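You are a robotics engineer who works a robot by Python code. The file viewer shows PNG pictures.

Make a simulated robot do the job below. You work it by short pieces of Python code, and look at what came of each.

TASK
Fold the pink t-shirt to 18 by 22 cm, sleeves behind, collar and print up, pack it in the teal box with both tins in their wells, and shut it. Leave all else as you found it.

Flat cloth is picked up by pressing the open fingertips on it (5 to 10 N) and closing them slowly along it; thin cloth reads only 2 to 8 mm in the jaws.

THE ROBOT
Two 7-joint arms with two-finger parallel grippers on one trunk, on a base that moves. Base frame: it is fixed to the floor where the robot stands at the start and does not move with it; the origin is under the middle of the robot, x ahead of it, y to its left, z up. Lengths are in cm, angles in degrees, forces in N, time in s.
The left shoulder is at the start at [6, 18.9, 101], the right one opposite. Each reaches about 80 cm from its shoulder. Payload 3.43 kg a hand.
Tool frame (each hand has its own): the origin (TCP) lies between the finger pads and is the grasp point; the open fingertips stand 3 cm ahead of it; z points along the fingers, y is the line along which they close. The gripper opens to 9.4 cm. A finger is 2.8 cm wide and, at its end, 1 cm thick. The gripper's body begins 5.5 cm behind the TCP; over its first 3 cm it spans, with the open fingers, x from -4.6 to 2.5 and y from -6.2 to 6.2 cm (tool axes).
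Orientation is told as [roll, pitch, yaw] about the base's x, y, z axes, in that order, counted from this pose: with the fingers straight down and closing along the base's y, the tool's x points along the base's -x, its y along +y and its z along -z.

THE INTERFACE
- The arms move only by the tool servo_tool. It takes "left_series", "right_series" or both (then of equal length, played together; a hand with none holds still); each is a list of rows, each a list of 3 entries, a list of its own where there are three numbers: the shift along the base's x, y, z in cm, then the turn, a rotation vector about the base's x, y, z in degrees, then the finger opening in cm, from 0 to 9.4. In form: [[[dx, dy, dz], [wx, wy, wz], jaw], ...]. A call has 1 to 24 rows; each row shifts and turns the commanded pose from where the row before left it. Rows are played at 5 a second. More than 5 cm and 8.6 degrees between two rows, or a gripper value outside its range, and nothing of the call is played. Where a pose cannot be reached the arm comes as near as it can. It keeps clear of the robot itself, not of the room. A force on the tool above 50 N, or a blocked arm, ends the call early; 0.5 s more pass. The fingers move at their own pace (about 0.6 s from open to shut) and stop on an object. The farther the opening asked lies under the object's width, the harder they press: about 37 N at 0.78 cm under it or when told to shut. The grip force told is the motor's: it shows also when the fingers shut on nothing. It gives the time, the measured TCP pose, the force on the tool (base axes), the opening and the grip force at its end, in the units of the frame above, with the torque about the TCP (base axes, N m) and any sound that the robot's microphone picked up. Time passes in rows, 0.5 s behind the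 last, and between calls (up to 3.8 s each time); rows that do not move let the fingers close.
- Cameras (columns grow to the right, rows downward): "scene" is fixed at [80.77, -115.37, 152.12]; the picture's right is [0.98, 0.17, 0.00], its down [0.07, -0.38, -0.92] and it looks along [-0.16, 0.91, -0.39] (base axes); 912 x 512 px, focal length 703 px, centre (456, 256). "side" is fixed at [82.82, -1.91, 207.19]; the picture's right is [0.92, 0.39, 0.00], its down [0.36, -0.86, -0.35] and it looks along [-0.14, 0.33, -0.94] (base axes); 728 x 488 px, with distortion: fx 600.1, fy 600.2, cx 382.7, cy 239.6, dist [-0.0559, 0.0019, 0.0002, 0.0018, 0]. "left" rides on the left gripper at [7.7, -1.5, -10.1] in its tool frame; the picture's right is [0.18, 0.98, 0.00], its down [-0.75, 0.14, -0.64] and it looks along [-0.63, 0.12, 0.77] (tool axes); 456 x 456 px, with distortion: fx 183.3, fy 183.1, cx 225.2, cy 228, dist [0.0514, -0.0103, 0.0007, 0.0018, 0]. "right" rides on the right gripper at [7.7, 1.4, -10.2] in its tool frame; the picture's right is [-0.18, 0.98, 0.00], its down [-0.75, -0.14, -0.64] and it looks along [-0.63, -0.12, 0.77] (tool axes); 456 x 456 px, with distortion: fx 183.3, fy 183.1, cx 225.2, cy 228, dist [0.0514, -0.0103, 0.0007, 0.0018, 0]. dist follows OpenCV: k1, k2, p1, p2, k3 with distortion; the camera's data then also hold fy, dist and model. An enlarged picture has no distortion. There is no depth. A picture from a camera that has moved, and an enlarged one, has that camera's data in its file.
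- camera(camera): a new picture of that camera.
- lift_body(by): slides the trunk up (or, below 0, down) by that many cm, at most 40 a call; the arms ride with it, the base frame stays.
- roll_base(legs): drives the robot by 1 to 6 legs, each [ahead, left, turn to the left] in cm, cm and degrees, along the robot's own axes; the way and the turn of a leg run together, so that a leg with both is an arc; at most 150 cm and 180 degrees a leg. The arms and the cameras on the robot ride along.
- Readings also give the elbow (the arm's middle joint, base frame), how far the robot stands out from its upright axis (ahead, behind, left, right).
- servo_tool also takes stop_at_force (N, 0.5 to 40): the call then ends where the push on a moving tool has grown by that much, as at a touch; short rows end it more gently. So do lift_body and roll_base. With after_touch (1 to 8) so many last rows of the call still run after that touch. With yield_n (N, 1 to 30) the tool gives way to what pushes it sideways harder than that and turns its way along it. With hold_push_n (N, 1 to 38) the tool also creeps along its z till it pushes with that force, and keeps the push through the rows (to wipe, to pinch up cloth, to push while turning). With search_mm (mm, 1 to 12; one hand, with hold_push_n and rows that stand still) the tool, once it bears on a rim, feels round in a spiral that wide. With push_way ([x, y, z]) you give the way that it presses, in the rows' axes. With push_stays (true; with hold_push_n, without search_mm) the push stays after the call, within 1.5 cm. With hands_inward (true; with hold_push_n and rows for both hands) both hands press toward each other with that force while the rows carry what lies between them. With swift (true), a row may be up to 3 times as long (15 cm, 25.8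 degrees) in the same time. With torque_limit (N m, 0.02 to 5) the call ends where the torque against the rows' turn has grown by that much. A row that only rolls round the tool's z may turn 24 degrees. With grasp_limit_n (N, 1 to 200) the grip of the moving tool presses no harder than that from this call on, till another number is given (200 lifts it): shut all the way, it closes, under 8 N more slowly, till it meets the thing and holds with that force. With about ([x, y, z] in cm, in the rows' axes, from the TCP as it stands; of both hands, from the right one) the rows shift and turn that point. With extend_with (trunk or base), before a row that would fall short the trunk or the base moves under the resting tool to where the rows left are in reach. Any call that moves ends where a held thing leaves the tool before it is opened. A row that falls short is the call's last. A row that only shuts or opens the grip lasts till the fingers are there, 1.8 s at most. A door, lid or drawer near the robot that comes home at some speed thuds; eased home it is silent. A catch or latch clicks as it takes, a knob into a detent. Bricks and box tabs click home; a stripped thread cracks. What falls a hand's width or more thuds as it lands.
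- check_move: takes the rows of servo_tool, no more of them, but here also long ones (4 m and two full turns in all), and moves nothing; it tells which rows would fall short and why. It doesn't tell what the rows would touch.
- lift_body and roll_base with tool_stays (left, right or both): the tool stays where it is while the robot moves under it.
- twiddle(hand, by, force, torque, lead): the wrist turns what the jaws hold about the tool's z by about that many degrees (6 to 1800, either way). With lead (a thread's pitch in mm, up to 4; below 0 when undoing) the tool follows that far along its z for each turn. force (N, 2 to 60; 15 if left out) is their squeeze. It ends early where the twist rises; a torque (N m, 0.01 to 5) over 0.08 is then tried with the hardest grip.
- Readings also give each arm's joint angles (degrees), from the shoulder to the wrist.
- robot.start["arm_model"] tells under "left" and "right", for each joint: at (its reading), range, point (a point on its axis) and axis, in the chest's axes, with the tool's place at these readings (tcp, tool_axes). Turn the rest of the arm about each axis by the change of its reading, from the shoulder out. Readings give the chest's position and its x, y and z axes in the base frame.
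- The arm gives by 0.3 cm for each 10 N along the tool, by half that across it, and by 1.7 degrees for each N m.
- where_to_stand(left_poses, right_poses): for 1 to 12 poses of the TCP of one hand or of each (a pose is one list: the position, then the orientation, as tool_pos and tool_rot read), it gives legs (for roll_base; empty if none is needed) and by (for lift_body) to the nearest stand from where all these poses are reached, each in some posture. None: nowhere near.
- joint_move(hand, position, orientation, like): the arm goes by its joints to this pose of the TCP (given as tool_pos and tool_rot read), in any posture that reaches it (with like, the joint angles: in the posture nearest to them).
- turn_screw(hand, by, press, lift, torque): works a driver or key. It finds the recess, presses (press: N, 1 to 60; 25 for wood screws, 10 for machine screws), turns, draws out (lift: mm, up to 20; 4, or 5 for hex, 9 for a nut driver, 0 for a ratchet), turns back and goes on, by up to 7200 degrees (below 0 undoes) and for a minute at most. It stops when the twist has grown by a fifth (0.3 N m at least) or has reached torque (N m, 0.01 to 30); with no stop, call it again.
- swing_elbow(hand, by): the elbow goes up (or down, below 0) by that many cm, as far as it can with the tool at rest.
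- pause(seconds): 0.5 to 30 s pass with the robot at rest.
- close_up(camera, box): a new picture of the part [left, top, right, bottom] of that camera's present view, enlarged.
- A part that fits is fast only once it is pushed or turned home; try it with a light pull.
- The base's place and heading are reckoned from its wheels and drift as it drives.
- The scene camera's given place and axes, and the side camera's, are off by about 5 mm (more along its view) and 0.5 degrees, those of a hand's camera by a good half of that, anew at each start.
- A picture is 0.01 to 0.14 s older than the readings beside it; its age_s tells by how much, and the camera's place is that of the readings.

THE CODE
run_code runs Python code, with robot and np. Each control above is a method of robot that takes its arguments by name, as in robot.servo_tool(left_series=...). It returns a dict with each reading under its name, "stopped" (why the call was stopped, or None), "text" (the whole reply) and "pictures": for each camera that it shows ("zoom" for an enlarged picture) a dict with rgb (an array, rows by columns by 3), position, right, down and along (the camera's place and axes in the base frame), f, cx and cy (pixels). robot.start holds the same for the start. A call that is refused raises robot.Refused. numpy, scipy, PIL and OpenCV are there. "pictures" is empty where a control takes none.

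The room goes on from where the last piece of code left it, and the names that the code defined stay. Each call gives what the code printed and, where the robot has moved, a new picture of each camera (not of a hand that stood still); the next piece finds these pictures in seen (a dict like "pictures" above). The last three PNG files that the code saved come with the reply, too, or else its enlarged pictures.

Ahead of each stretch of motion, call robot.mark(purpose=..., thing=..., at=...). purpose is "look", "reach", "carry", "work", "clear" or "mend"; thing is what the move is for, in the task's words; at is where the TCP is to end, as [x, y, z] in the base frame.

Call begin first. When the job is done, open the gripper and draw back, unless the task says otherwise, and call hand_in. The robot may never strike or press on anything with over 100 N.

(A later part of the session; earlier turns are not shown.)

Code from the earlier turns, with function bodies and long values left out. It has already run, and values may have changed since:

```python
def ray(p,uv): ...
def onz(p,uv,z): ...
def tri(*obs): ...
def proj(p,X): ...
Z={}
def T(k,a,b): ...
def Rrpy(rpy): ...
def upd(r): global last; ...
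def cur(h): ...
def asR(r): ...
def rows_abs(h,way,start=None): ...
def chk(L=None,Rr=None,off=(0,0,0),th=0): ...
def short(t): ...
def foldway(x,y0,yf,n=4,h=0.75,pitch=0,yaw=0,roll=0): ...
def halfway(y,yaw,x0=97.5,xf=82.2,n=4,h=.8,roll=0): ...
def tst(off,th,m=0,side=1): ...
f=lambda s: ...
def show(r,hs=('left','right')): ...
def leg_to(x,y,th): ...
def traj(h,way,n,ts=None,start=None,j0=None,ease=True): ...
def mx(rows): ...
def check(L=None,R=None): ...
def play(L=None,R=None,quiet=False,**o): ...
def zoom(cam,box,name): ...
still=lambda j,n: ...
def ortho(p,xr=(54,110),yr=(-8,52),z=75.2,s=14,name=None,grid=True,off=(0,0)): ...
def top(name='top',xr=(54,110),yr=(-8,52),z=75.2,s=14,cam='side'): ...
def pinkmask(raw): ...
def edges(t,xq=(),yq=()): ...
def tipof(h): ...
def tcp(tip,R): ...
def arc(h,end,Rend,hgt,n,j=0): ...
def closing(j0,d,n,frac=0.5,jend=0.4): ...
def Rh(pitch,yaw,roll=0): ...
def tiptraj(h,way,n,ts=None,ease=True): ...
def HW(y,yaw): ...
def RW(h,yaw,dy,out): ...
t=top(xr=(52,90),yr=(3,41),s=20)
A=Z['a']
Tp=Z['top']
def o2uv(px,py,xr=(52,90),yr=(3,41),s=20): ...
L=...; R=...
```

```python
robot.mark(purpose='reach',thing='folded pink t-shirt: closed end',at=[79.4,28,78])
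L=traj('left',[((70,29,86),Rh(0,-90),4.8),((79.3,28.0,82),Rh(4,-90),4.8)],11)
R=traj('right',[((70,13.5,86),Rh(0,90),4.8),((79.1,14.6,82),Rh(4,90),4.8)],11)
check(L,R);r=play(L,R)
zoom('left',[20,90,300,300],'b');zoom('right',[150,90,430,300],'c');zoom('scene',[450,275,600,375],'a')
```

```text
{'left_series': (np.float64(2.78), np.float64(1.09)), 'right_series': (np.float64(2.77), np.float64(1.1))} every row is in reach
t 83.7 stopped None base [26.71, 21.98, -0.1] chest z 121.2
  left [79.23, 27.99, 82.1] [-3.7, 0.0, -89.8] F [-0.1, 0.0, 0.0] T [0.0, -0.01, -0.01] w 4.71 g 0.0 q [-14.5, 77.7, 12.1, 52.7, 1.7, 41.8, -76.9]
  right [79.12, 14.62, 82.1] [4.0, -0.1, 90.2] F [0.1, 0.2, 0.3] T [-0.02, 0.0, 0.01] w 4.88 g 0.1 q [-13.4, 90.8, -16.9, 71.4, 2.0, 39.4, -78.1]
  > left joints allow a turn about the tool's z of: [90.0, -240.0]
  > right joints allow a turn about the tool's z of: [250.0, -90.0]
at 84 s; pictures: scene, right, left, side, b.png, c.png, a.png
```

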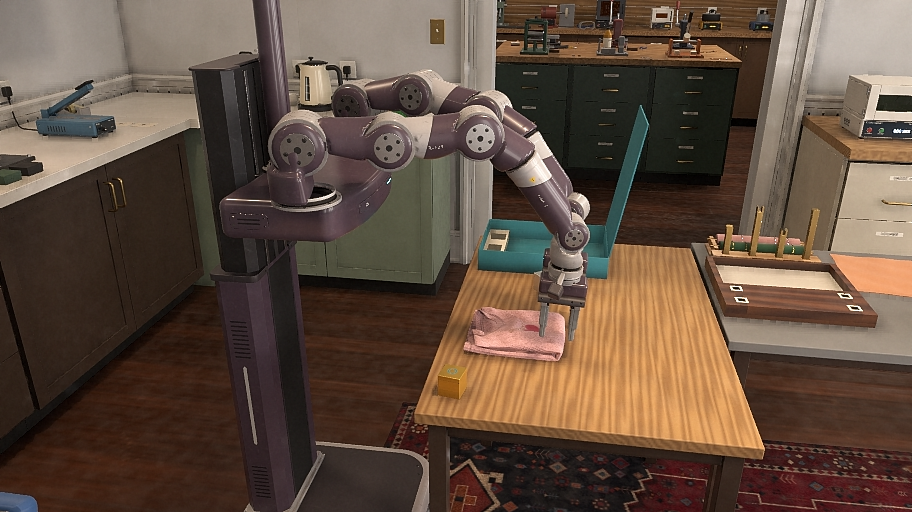

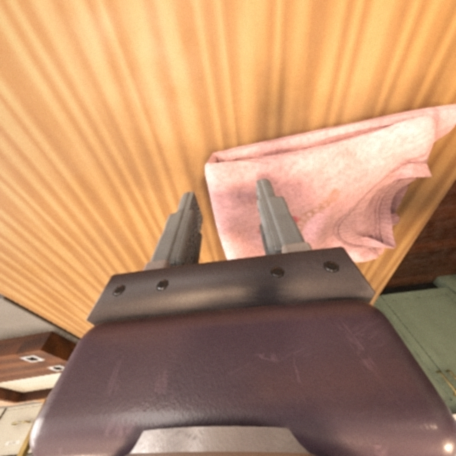

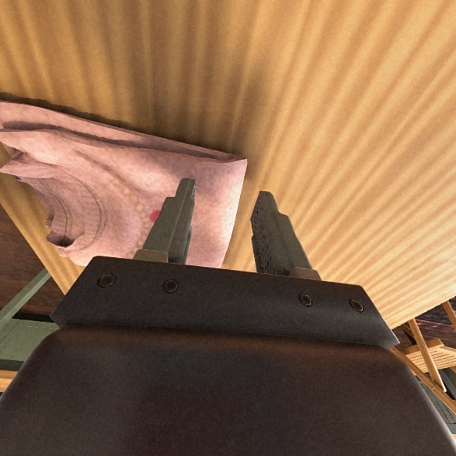

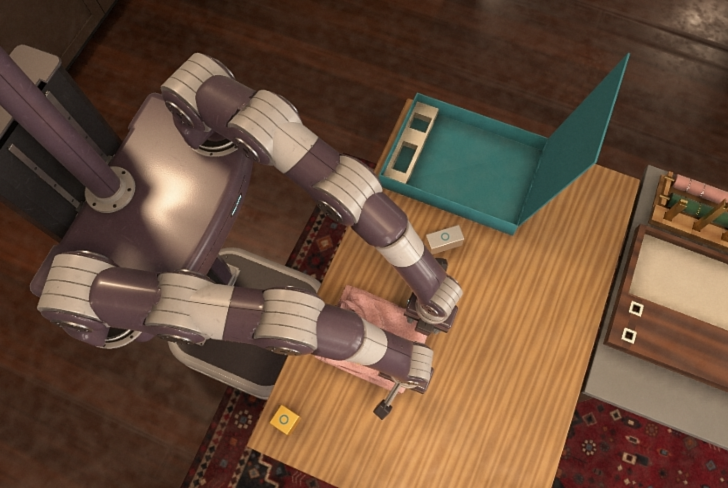

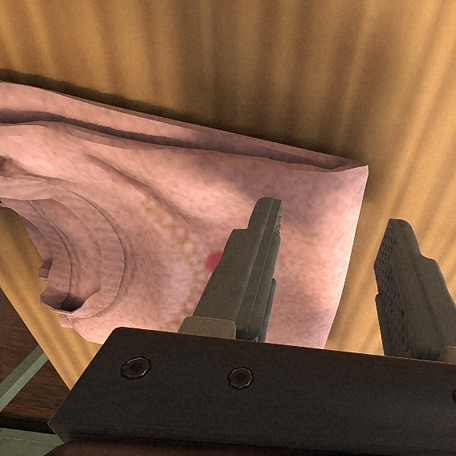

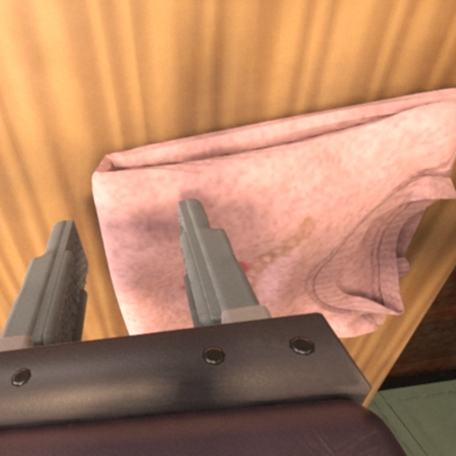

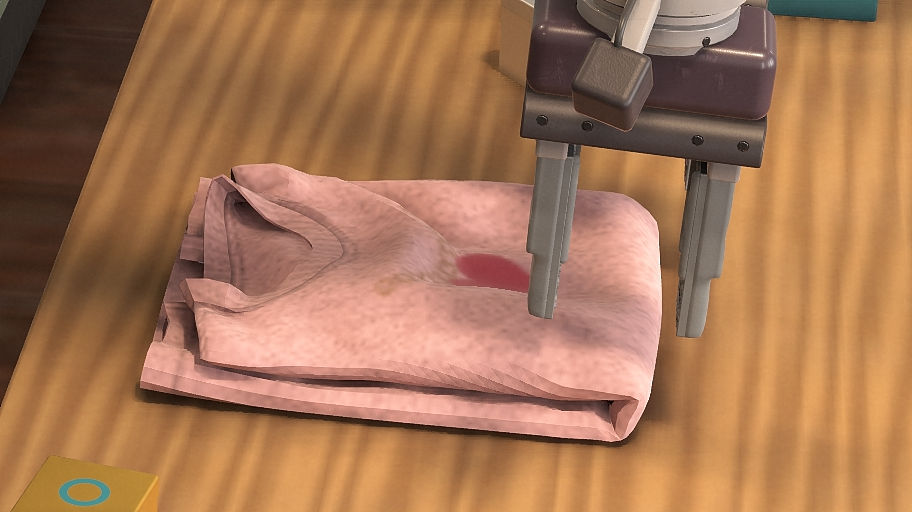

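```python
print('L',onz(Z['b'],(368,166),76.2),onz(Z['b'],(325,347),76.0),onz(Z['b'],(250,135),75.1))
print('R',onz(Z['c'],(92,178),76.2),onz(Z['c'],(129,334),76.0),onz(Z['c'],(200,135),75.1))
print('tips',tipof('left'),tipof('right'))
```

```text
L [80.34 30.47 76.2 ] [80.77 15.21 76.  ] [73.95 30.39 75.1 ]
R [80.19 12.73 76.2 ] [80.49 25.61 76.  ] [74.19 12.07 75.1 ]
tips [79.04 27.99 79.11] [78.91 14.62 79.11]
at 84 s; pictures: none, as the robot has not moved
```

```python
L=tiptraj('left',[((79.0,28.0,75.3),Rh(4,-90),4.8)],7);R=tiptraj('right',[((78.9,14.6,75.3),Rh(4,90),4.8)],7)
r=play(L,R,stop_at_force=8)
r=upd(robot.servo_tool(left_series=still(4.8,4),right_series=still(4.8,4),hold_push_n=8));show(r)
zoom('left',[130,90,330,290],'b');zoom('right',[130,90,330,290],'c');zoom('scene',[450,275,600,375],'a')
```

```text
t 86.6 stopped None base [26.72, 21.98, -0.1] chest z 121.2
  left [79.2, 28.01, 78.26] [-4.0, 0.2, -90.2] F [0.0, 0.3, 1.3] T [-0.05, -0.01, 0.0] w 4.71 g 0.2 q [-14.6, 86.3, 9.8, 45.7, 1.4, 42.8, -76.9]
  right [79.16, 14.6, 78.31] [4.1, 0.2, 89.8] F [-0.2, -0.2, 2.5] T [-0.02, 0.04, 0.02] w 4.88 g 0.0 q [-13.5, 97.6, -16.2, 63.4, 1.5, 40.1, -77.2]
  > left joints allow a turn about the tool's z of: [90.0, -240.0]
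  > right joints allow a turn about the tool's z of: [250.0, -90.0]
t 87.6 stopped None base [26.72, 21.98, -0.1] chest z 121.21
  left [79.23, 28.03, 77.95] [-4.0, 0.2, -90.2] F [1.1, -0.1, 6.1] T [-0.03, 0.15, 0.01] w 4.71 g 0.0 q [-14.5, 87.4, 9.4, 44.9, 1.5, 43.2, -77.0]
  right [79.16, 14.56, 78.05] [4.1, 0.2, 89.8] F [0.1, 0.0, 5.3] T [-0.01, 0.1, 0.02] w 4.88 g 0.0 q [-13.4, 98.3, -16.2, 62.4, 1.5, 40.4, -77.3]
  > left joints allow a turn about the tool's z of: [90.0, -240.0]
  > right joints allow a turn about the tool's z of: [250.0, -90.0]
at 88 s; pictures: scene, right, left, side, b.png, c.png, a.png
```

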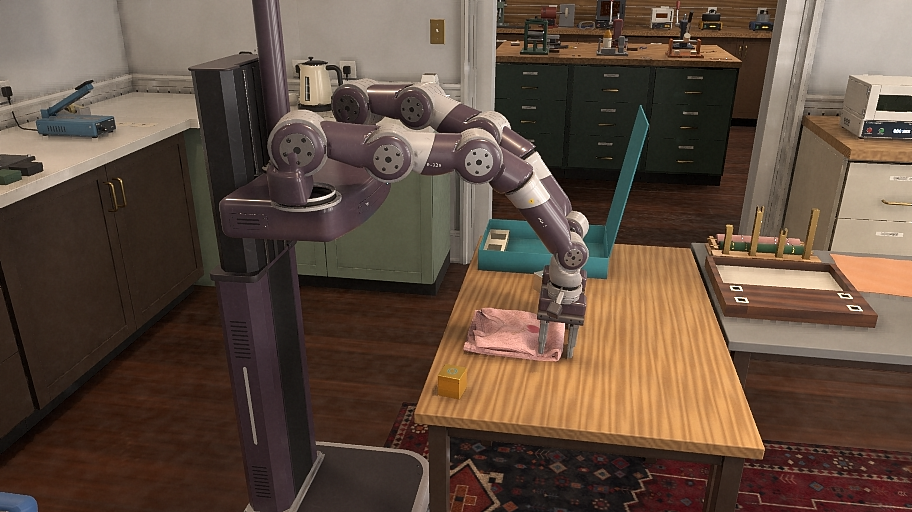

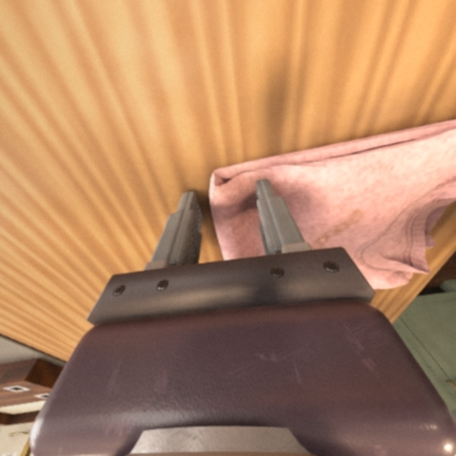

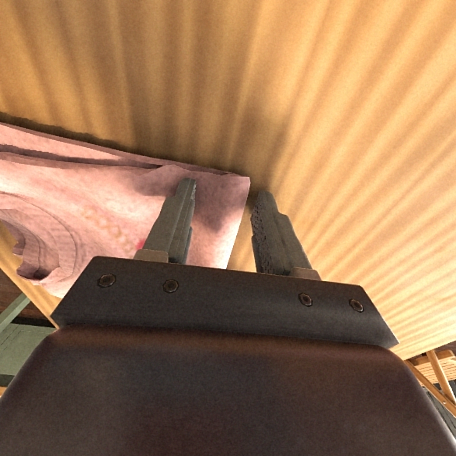

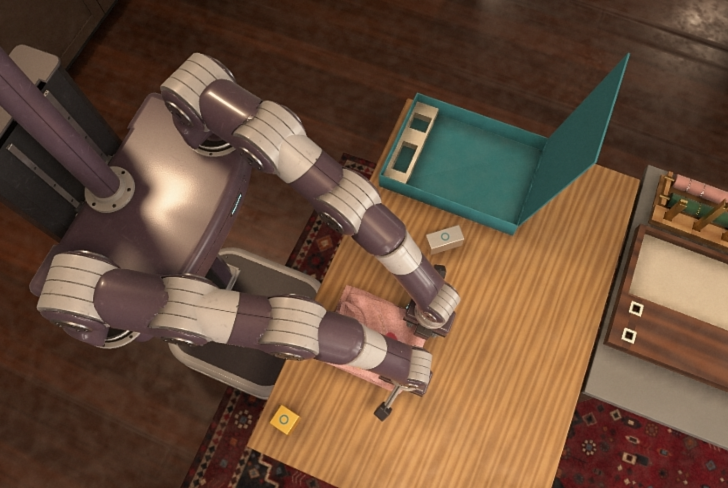

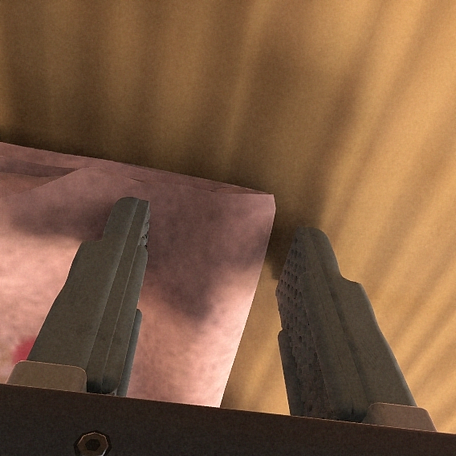

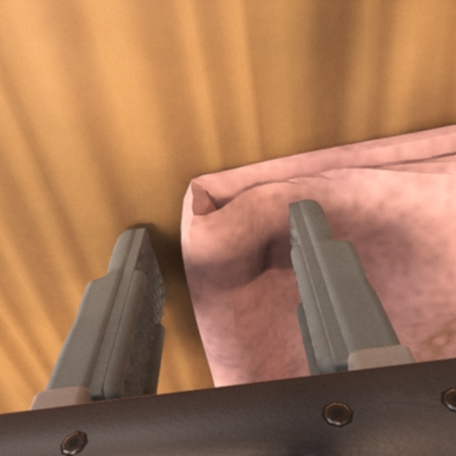

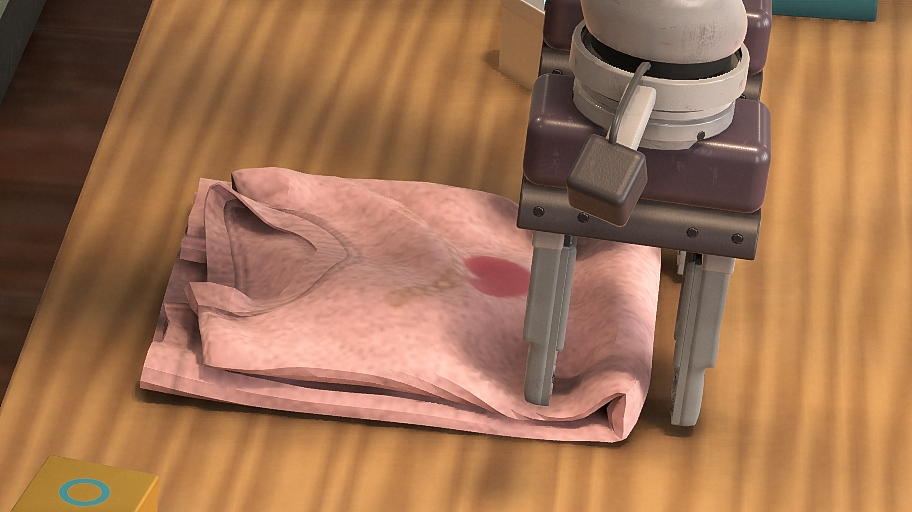

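```python
robot.mark(purpose='work',thing='folded pink t-shirt: pinch closed end',at=[77.3,28,78])
r=upd(robot.servo_tool(left_series=closing(4.8,(-1,0),9,jend=0.8),right_series=closing(4.8,(-1,0),9,jend=0.8),hold_push_n=8));show(r)
jaw={'left':0,'right':0}
zoom('left',[130,90,330,290],'b');zoom('right',[130,90,330,290],'c');zoom('scene',[450,275,600,375],'a')
```

```text
t 95.0 stopped None base [26.72, 21.98, -0.1] chest z 121.2
  left [77.3, 28.01, 78.14] [-3.9, 0.1, -90.3] F [1.8, -1.0, 7.5] T [-0.01, 0.03, 0.0] w 0.83 g 18.6 q [-15.1, 81.6, 13.7, 51.5, 1.8, 37.8, -76.9]
  right [77.27, 14.67, 78.16] [4.0, 0.2, 89.9] F [1.7, 1.6, 8.0] T [0.05, 0.01, -0.01] w 0.85 g 17.6 q [-14.1, 94.1, -14.4, 70.3, 1.7, 34.7, -77.1]
  > left joints allow a turn about the tool's z of: [90.0, -240.0]
  > right joints allow a turn about the tool's z of: [250.0, -90.0]
at 95 s; pictures: scene, right, left, side, b.png, c.png, a.png
```

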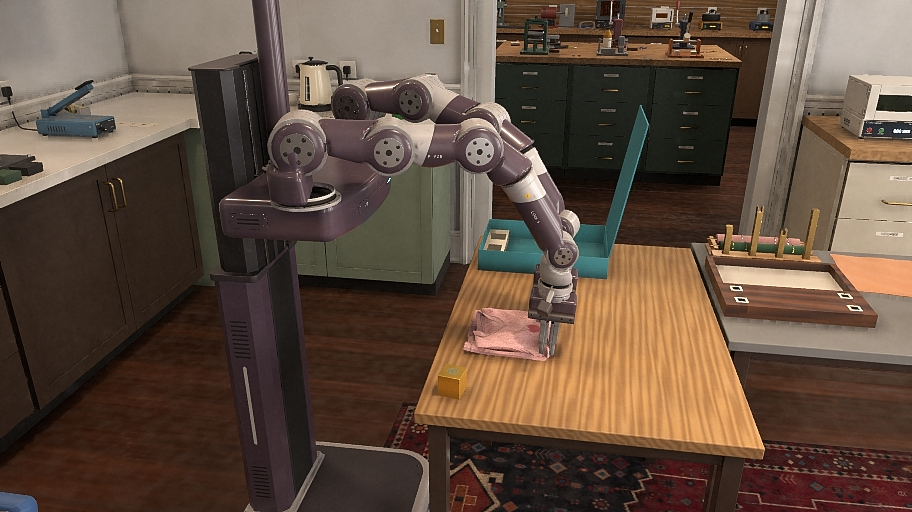

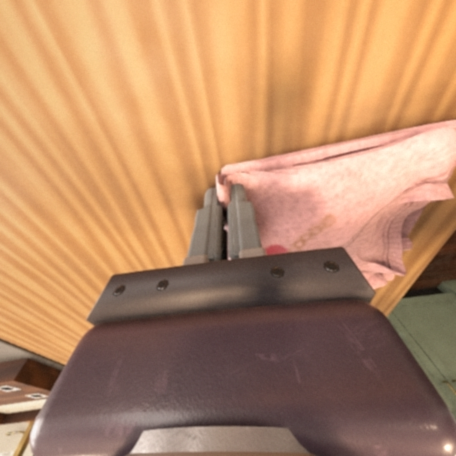

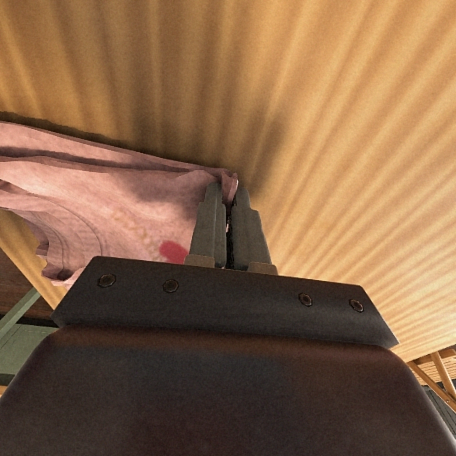

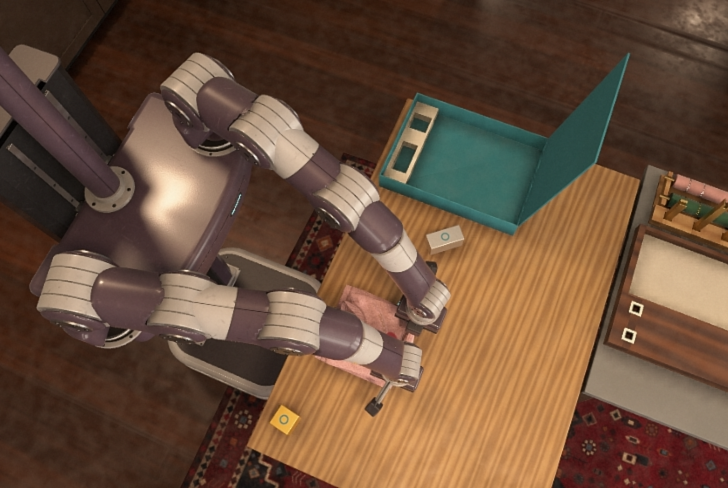

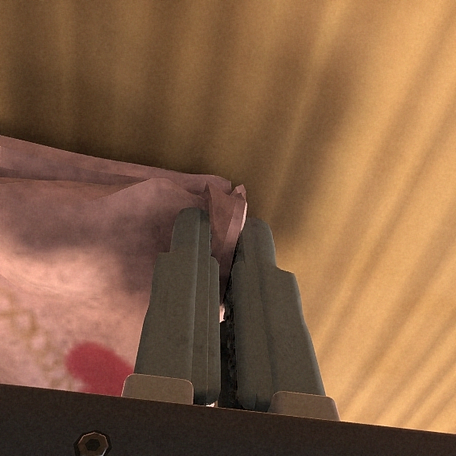

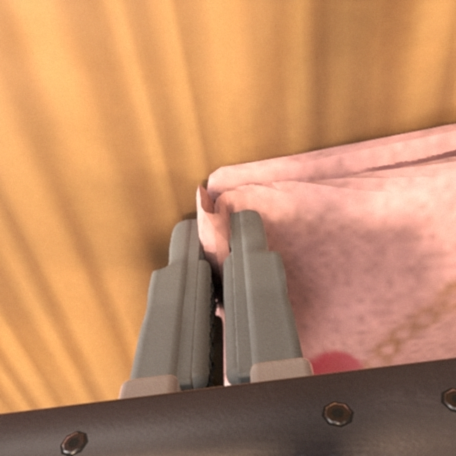

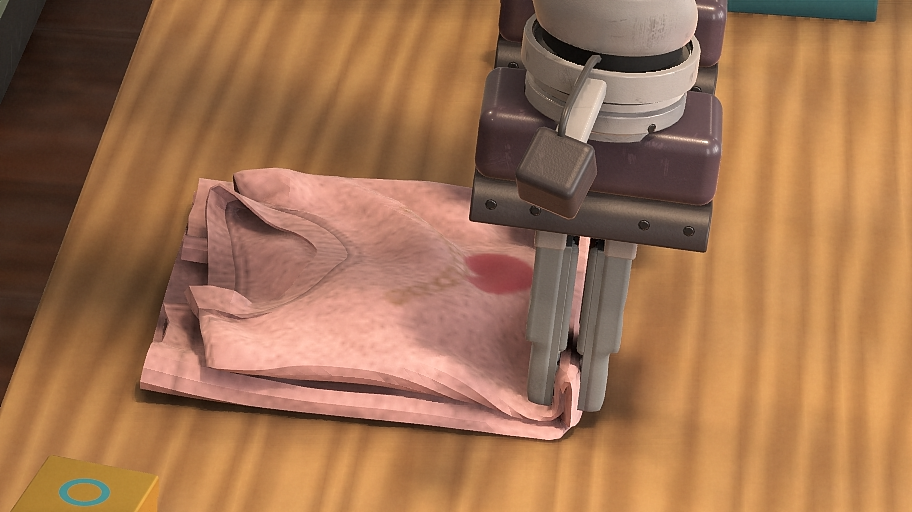

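```python
def HW(y,yaw): return [((76.4,y,80),Rh(4,yaw),0),((73,y,87.5),Rh(3,yaw),0),((68,y,94),Rh(0,yaw),0),((66,y,102),Rh(0,yaw),0)]
L=tiptraj('left',HW(28.05,-90),18);R=tiptraj('right',HW(14.62,90),18)
check(L,R)
robot.mark(purpose='carry',thing='folded pink t-shirt into the teal box',at=[83,75.7,79])
r=play(L,R)
zoom('scene',[420,200,680,376],'a');zoom('left',[100,60,350,300],'b');zoom('right',[100,60,350,300],'c')
```

```text
{'left_series': (np.float64(2.0), np.float64(0.7)), 'right_series': (np.float64(1.99), np.float64(0.7))} every row is in reach
t 99.4 stopped None base [26.72, 21.98, -0.1] chest z 121.2
  left [65.84, 28.08, 104.52] [-0.4, -0.1, -89.8] F [0.1, -0.9, -0.4] T [-0.02, 0.02, -0.01] w 0.76 g 16.9 q [-19.8, 20.6, 23.6, 102.0, 0.8, 34.8, -70.9]
  right [65.8, 14.53, 104.56] [0.5, -0.1, 89.8] F [-0.1, 1.0, -0.2] T [0.02, -0.01, 0.0] w 0.81 g 15.9 q [-18.4, 38.4, -11.1, 122.7, 1.0, 31.2, -72.1]
  > left joints allow a turn about the tool's z of: [100.0, -240.0]
  > right joints allow a turn about the tool's z of: [240.0, -100.0]
at 101 s; pictures: scene, right, left, side, a.png, b.png, c.png
```

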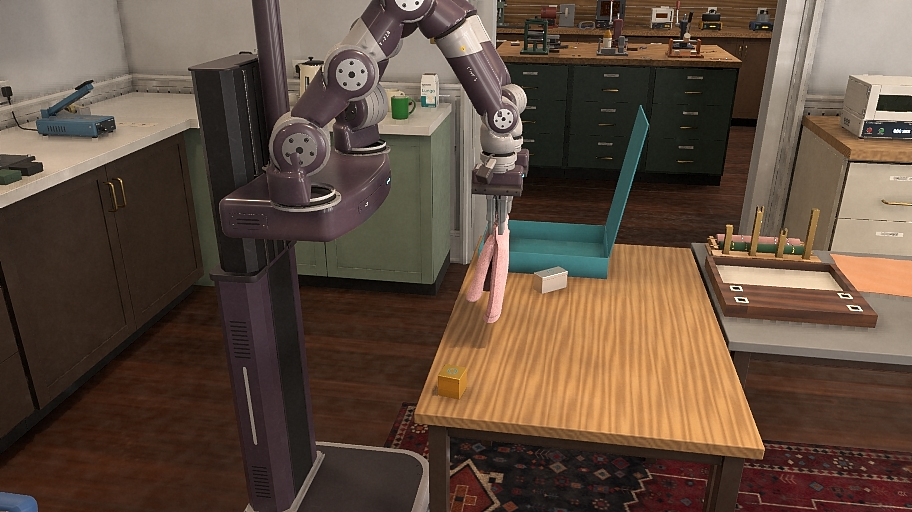

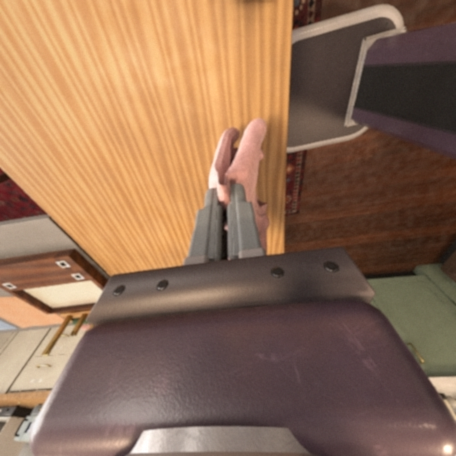

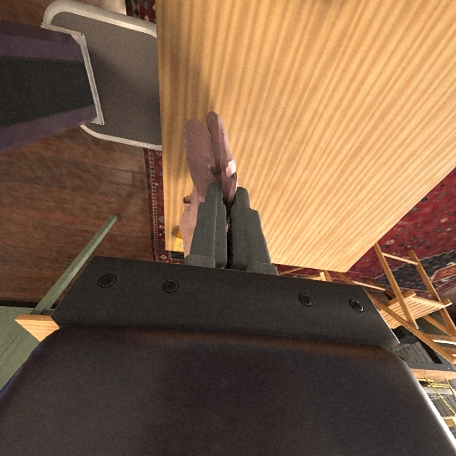

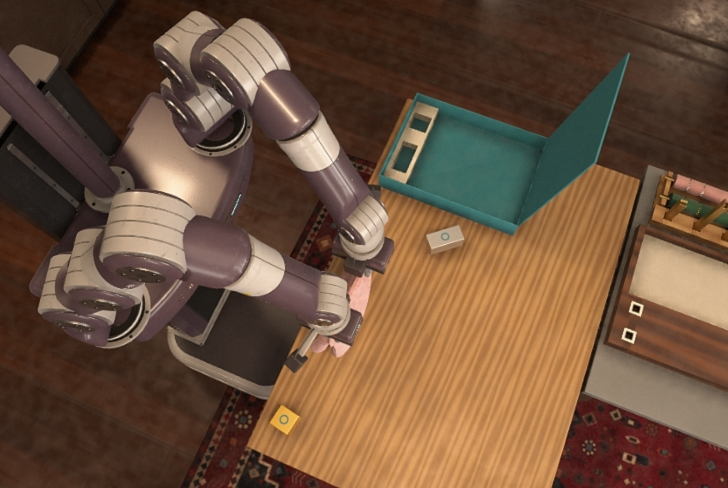

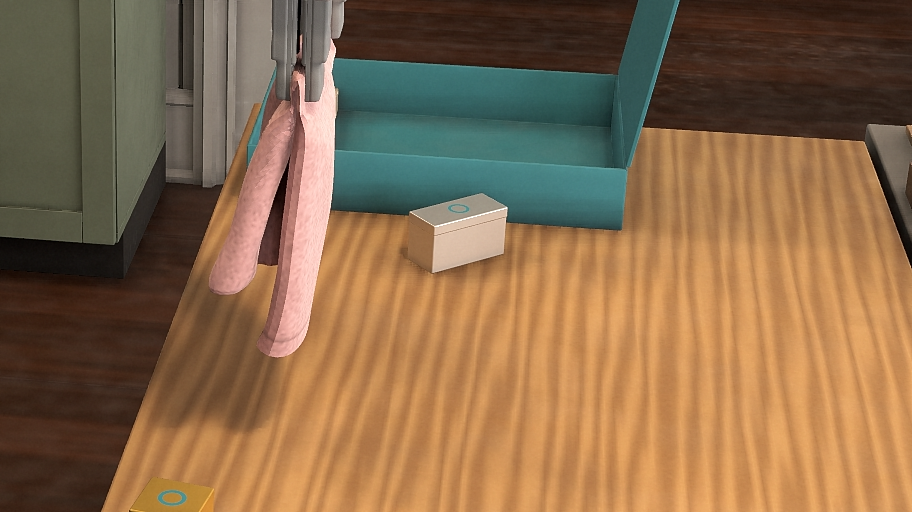

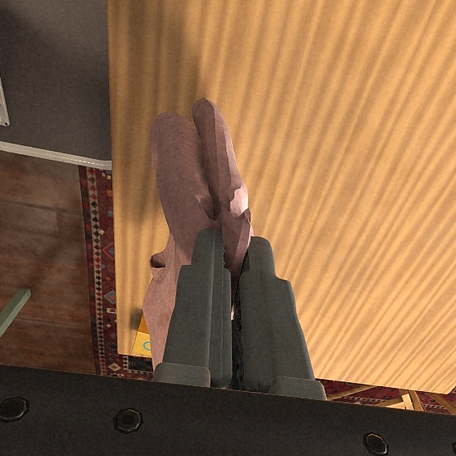

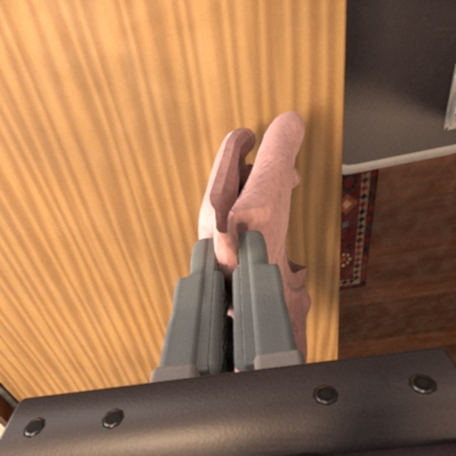

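```python
def ony(p,uv,y):
    o,d=ray(p,uv); return o+d*(y-o[1])/d[1]
hb=ony(Z['a'],(280,357),13.5);print('hem bottom',hb,'shoulder',ony(Z['a'],(228,294),13.5))
if hb[2]>82:
    r=upd(robot.roll_base(legs=[leg_to(28.3,57,0)]));show(r)
    zoom('scene',[420,140,680,316],'a')
```

```text
hem bottom [65.16 13.5  82.45] shoulder [61.35 13.5  87.15]
t 103.5 stopped None base [28.33, 56.24, 0.1] chest z 121.19
  left [67.34, 62.96, 104.58] [-0.4, -0.1, -89.8] F [-0.1, -0.7, -0.4] T [-0.02, 0.0, 0.0] w 0.76 g 16.9 q [-19.8, 20.7, 23.5, 101.9, 0.8, 35.0, -70.9]
  right [67.26, 49.44, 104.55] [0.5, -0.1, 89.8] F [0.1, 1.1, 0.0] T [-0.01, 0.02, 0.0] w 0.81 g 15.4 q [-18.5, 38.4, -11.1, 122.7, 1.0, 31.2, -72.0]
at 104 s; pictures: scene, right, left, side, a.png
```

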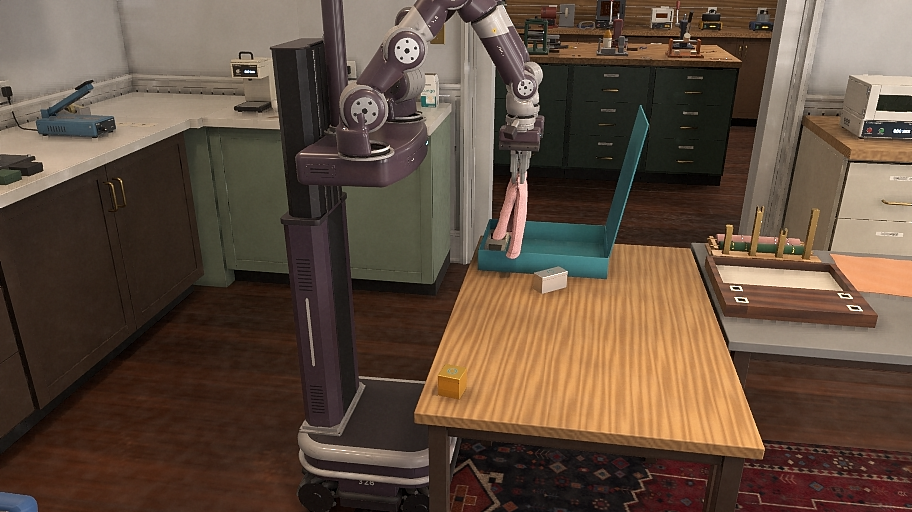

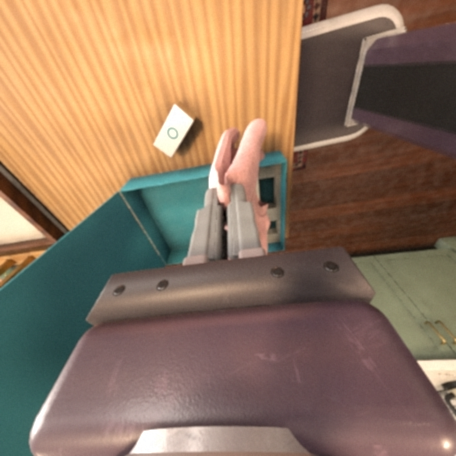

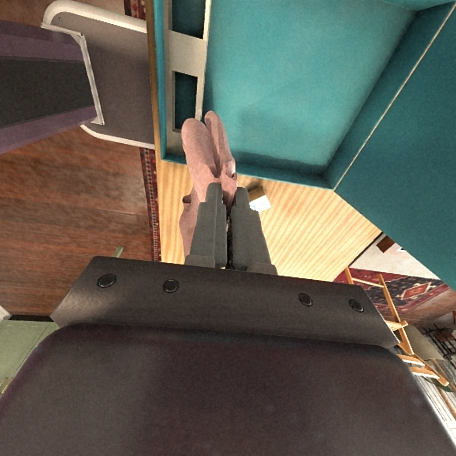

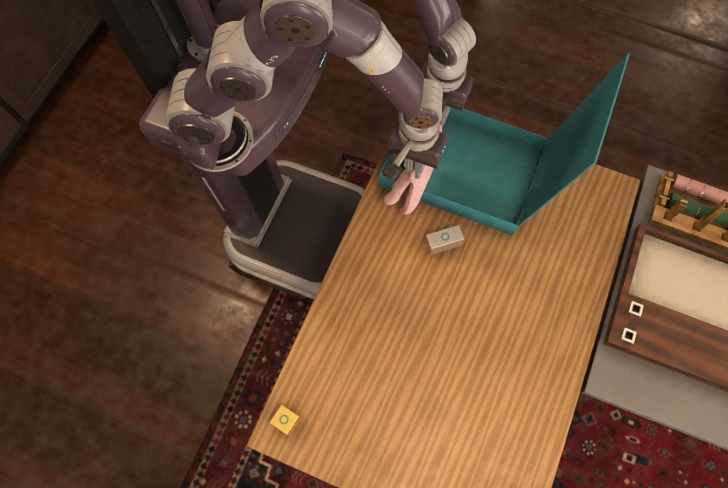

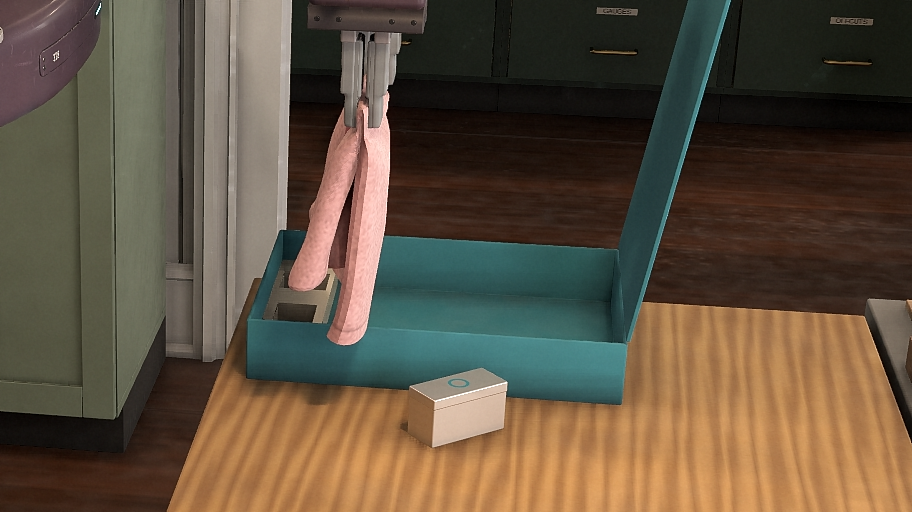

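```python
sl,sr=seen['left'],seen['right']
print('L cam: near-left top',onz(sl,(161,159),80.2),'near-right top',onz(sl,(334,189),80.2))
print('R cam: near-left top',onz(sr,(286,158),80.2),'near-right top',onz(sr,(121,191),80.2),'white tin',onz(sr,(172,132),78.85))
zoom('side',[370,130,470,230],'b');zoom('left',[120,0,400,280],'c')
```

```text
L cam: near-left top [56.35 56.25 80.2 ] near-right top [91.08 56.62 80.2 ]
R cam: near-left top [56.83 55.65 80.2 ] near-right top [90.31 56.09 80.2 ] white tin [76.27 47.78 78.85]
at 105 s; pictures: b.png, c.png
```

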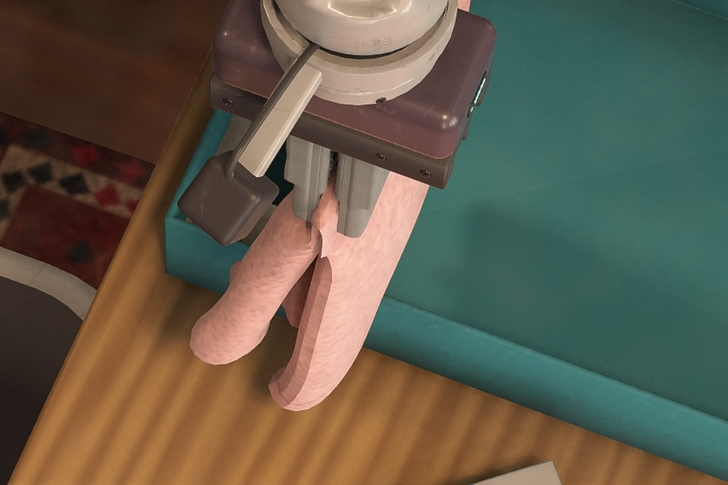

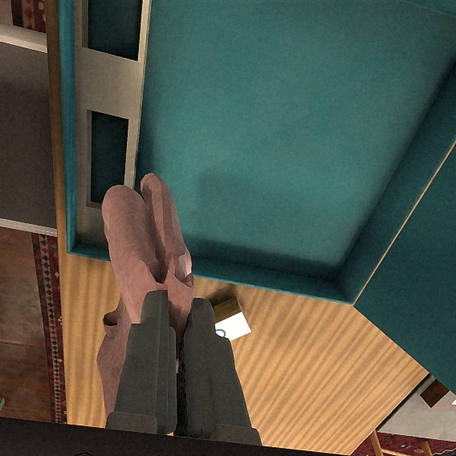

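```python
print('hem R corner',tri((Z['a'],(345,344)),(Z['b'],(295,408))))
print('shoulder R',tri((Z['a'],(303,290)),(Z['b'],(213,363))))
print('right tips',tri((Z['a'],(375,127)),(Z['b'],(348,236))),tipof('right'))
print('hem L corner',onz(Z['c'],(150,175),82.3),'shoulder L',onz(Z['c'],(115,186),86.5))
```

```text
hem R corner (array([66.49, 49.42, 82.06]), [0.31227789751405893, 0.3122778975140569])
shoulder R (array([62.91, 47.78, 87.52]), [0.35736683822123533, 0.3573668382212195])
right tips (array([ 68.3 ,  49.02, 102.05]), [0.19147777272916924, 0.19147777272917427]) [ 67.23  49.45 101.55]
hem L corner [64.52 65.64 82.3 ] shoulder L [62.05 65.   86.5 ]
at 105 s; pictures: none, as the robot has not moved
```

```python
def HW(y,yaw,y0): return [((66,y0+(y-y0)*.6,102),Rh(0,yaw),0),((65.4,y,101),Rh(0,yaw),0),((66.0,y,96.2),Rh(0,yaw),0),((69.5,y,93.7),Rh(0,yaw),0),((75,y,89.8),Rh(-1,yaw),0),((79.3,y,85),Rh(-3,yaw),0)]
L=tiptraj('left',HW(75.35,-90,62.96),24,ts=[.18,.36,.54,.68,.85,1]);R=tiptraj('right',HW(61.9,90,49.44),24,ts=[.18,.36,.54,.68,.85,1])
check(L,R)
r=play(L,R)
zoom('scene',[460,170,660,300],'a');t=top(xr=(52,96),yr=(50,88),s=18,z=75.8)
```

```text
{'left_series': (np.float64(1.99), np.float64(0.62)), 'right_series': (np.float64(1.99), np.float64(0.62))} every row is in reach
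t 110.5 stopped None base [28.33, 56.23, 0.1] chest z 121.22
  left [79.09, 75.31, 88.03] [2.8, 0.3, -89.9] F [-0.3, -1.2, 0.1] T [-0.01, -0.01, -0.01] w 0.76 g 16.5 q [-0.5, 55.2, 23.7, 72.7, -0.9, 26.5, -88.9]
  right [79.05, 61.74, 88.01] [-3.0, 0.1, 90.1] F [0.2, 1.4, 0.0] T [-0.01, 0.03, 0.0] w 0.81 g 15.8 q [-28.0, 78.7, -10.2, 73.2, -1.9, 36.3, -60.4]
  > left joints allow a turn about the tool's z of: [80.0, -260.0]
  > right joints allow a turn about the tool's z of: [230.0, -110.0]
at 111 s; pictures: scene, right, left, side, a.png, top.png
```

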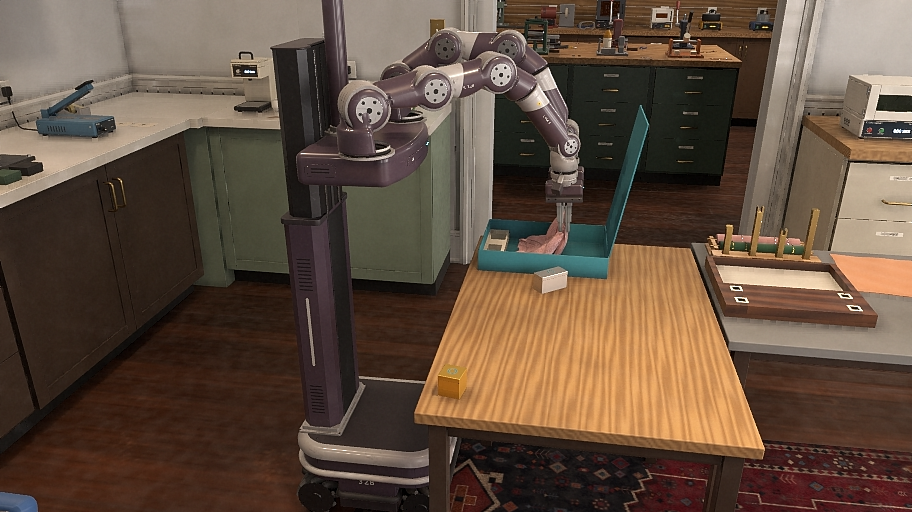

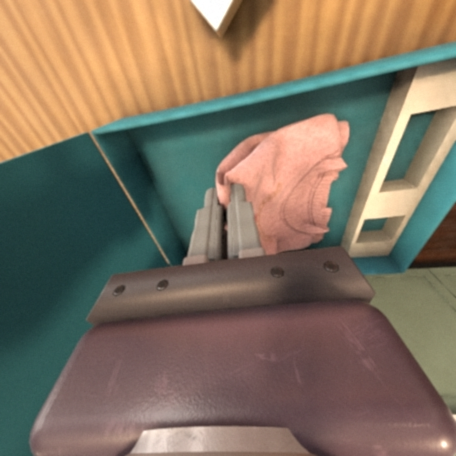

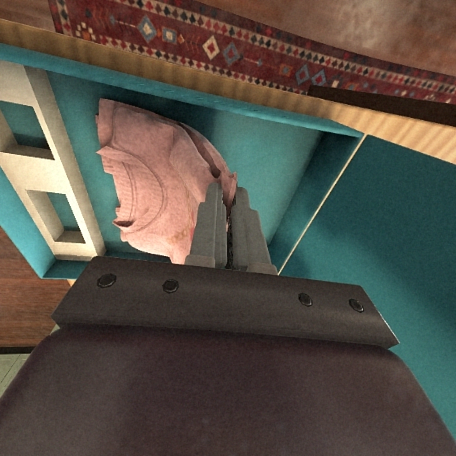

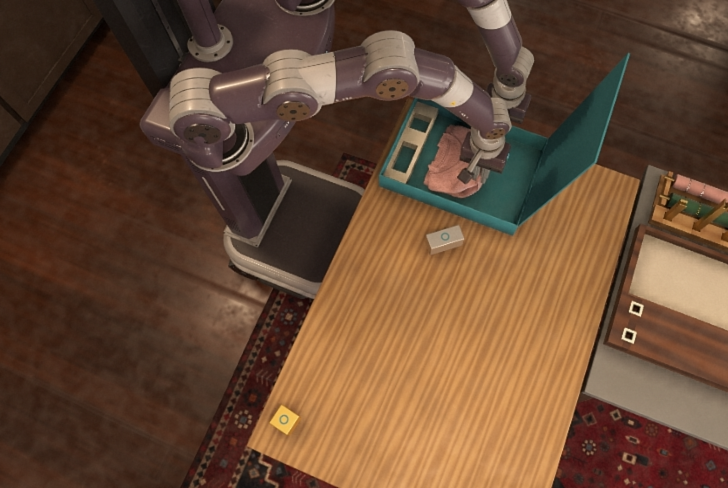

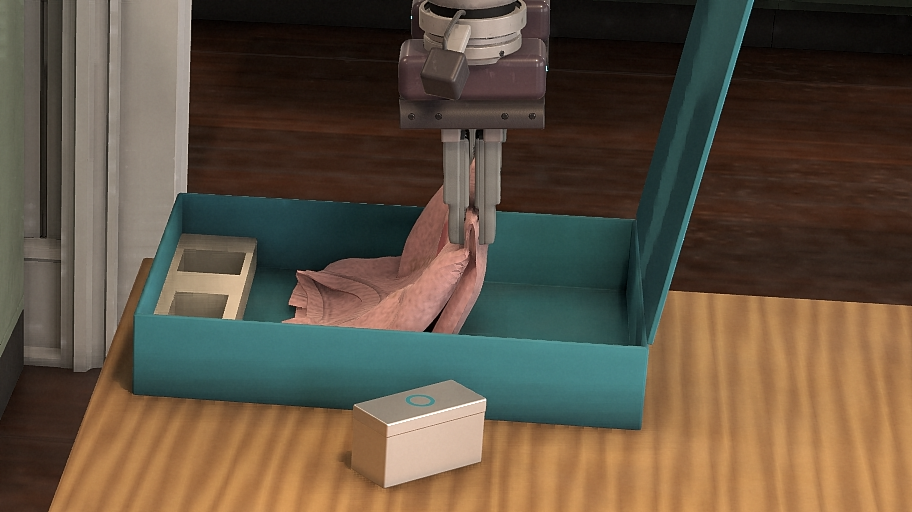

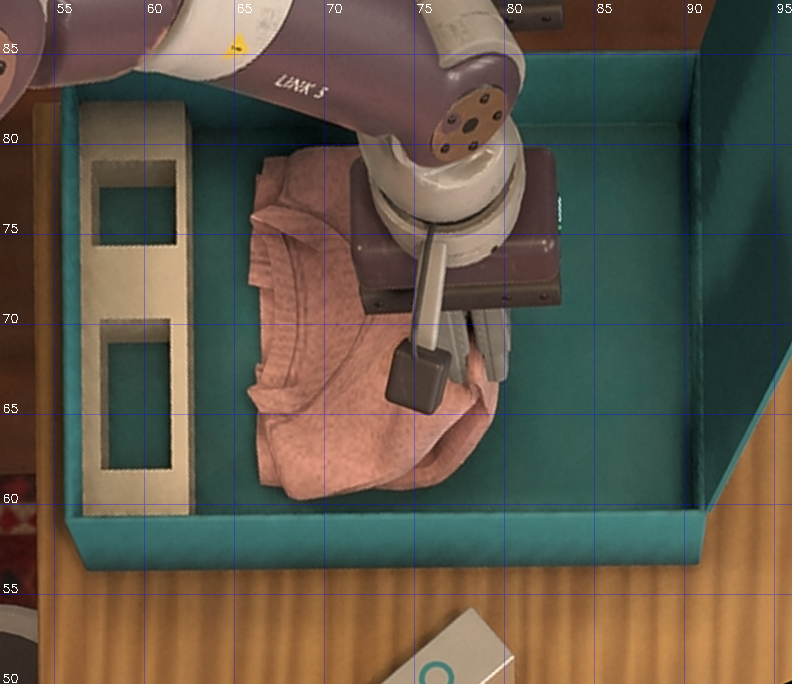

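```python
def HW(y,yaw): return [((82.3,y,80.6),Rh(-6,yaw),0),((84.0,y,76.2),Rh(-8,yaw),0)]
L=tiptraj('left',HW(75.3,-90),10);R=tiptraj('right',HW(61.85,90),10)
check(L,R)
r=play(L,R,stop_at_force=10)
zoom('scene',[460,170,660,300],'a');t=top(xr=(52,96),yr=(50,88),s=18,z=75.8)
```

```text
{'left_series': (np.float64(1.34), np.float64(0.8)), 'right_series': (np.float64(1.34), np.float64(0.75))} every row is in reach
t 115.2 stopped None base [28.33, 56.23, 0.1] chest z 121.23
  left [83.62, 75.37, 79.29] [8.0, -0.3, -90.0] F [0.1, -1.0, 2.3] T [-0.03, -0.02, 0.0] w 0.76 g 16.2 q [-0.1, 75.9, 18.9, 54.4, 0.8, 23.6, -90.7]
  right [83.71, 61.9, 79.24] [-8.3, -0.5, 89.8] F [0.0, 1.2, 1.9] T [0.01, 0.06, 0.0] w 0.81 g 15.6 q [-26.7, 101.0, -12.1, 45.0, -4.7, 39.3, -59.5]
  > left joints allow a turn about the tool's z of: [80.0, -260.0]
  > right joints allow a turn about the tool's z of: [230.0, -110.0]
at 115 s; pictures: scene, right, left, side, a.png, top.png
```

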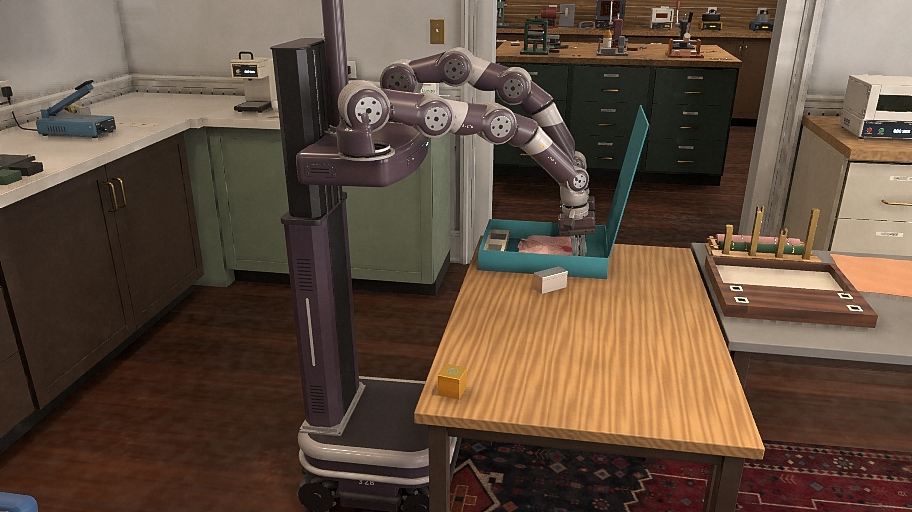

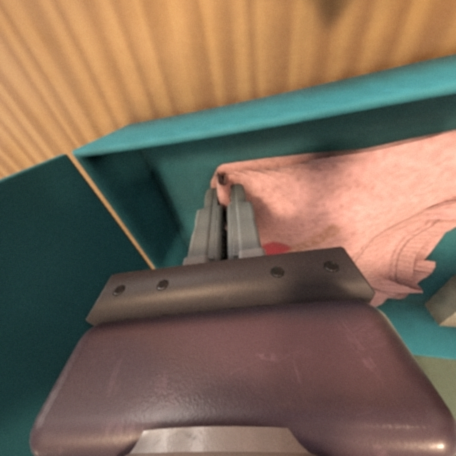

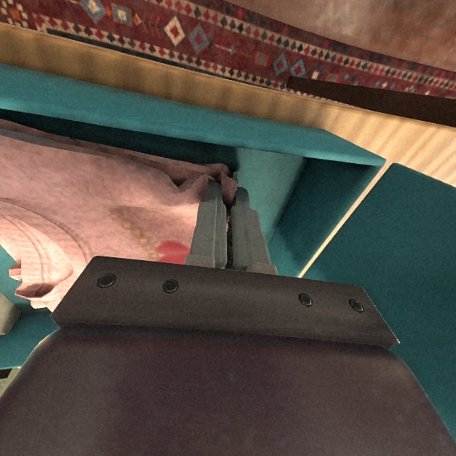

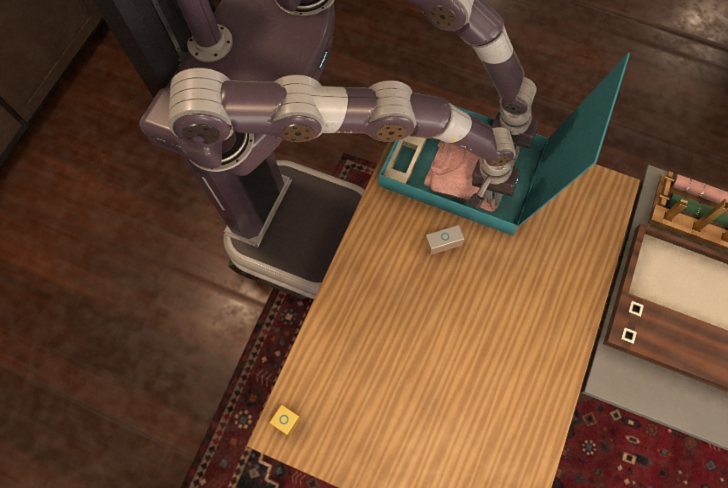

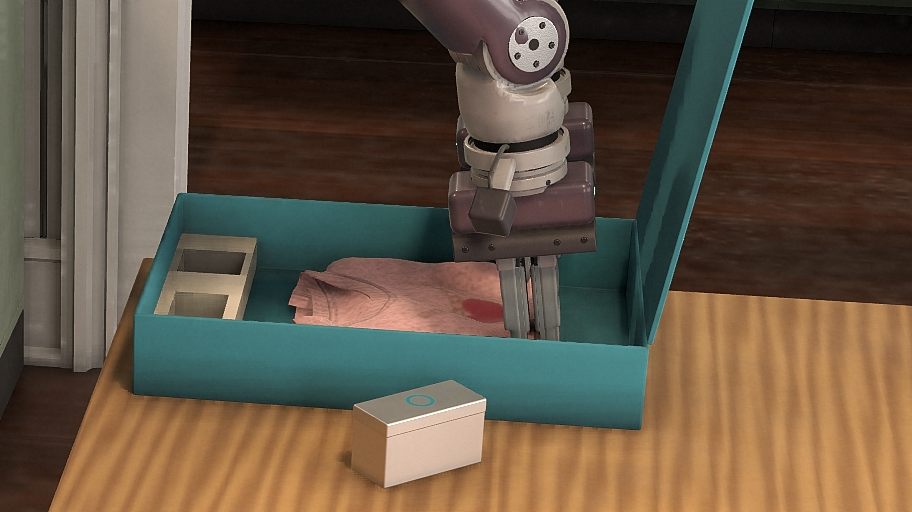

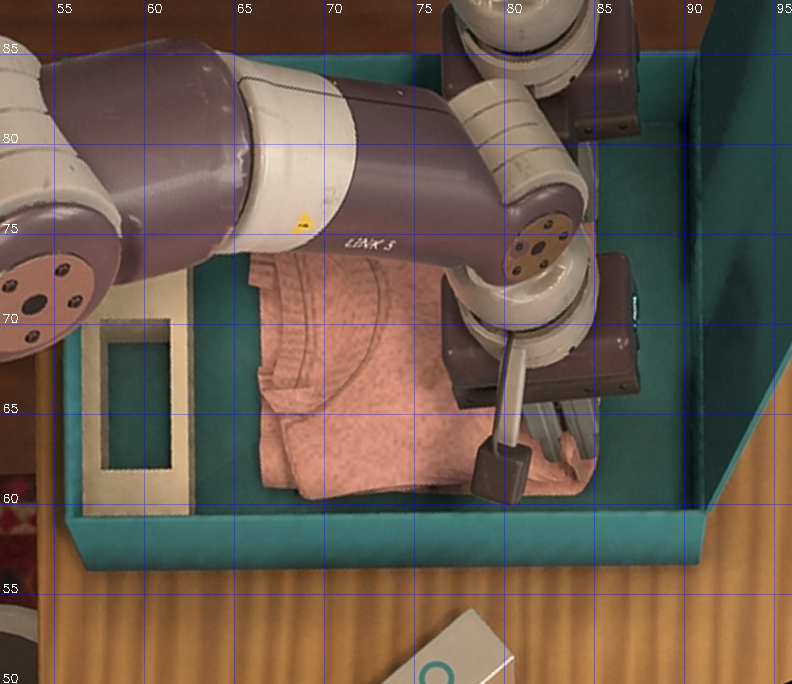

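```python
robot.mark(purpose='clear',thing='folded pink t-shirt',at=[82,75.3,89])
def RW(h,yaw):
    t=tipof(h);return tiptraj(h,[(t+[1.7,0,0.3],Rh(-9,yaw),4.2),(t+[2.0,0,2.8],Rh(-9,yaw),4.2),(t+[-1,0,9.5],Rh(-6,yaw),4.2)],13,ts=[6/13,9/13,1],ease=False)
L=RW('left',-90);R=RW('right',90)
check(L,R);r=play(L,R)
zoom('scene',[470,195,630,295],'a');t=top(xr=(52,96),yr=(50,88),s=18,z=75.8)
```

```text
{'left_series': (np.float64(2.35), np.float64(0.75)), 'right_series': (np.float64(2.35), np.float64(0.75))} every row is in reach
t 118.5 stopped None base [28.33, 56.23, 0.1] chest z 121.22
  left [82.75, 75.38, 88.62] [6.1, 0.1, -90.1] F [0.0, -0.3, 0.2] T [0.04, 0.01, 0.0] w 4.14 g 0.1 q [-0.3, 58.6, 21.1, 66.8, -0.3, 28.2, -89.7]
  right [82.74, 61.85, 88.6] [-5.9, 0.3, 90.2] F [-0.1, 0.0, -0.2] T [0.0, -0.02, 0.01] w 4.21 g 0.0 q [-26.9, 82.2, -10.4, 63.2, -4.0, 40.6, -60.3]
  > left joints allow a turn about the tool's z of: [80.0, -260.0]
  > right joints allow a turn about the tool's z of: [230.0, -110.0]
at 118 s; pictures: scene, right, left, side, a.png, top.png
```

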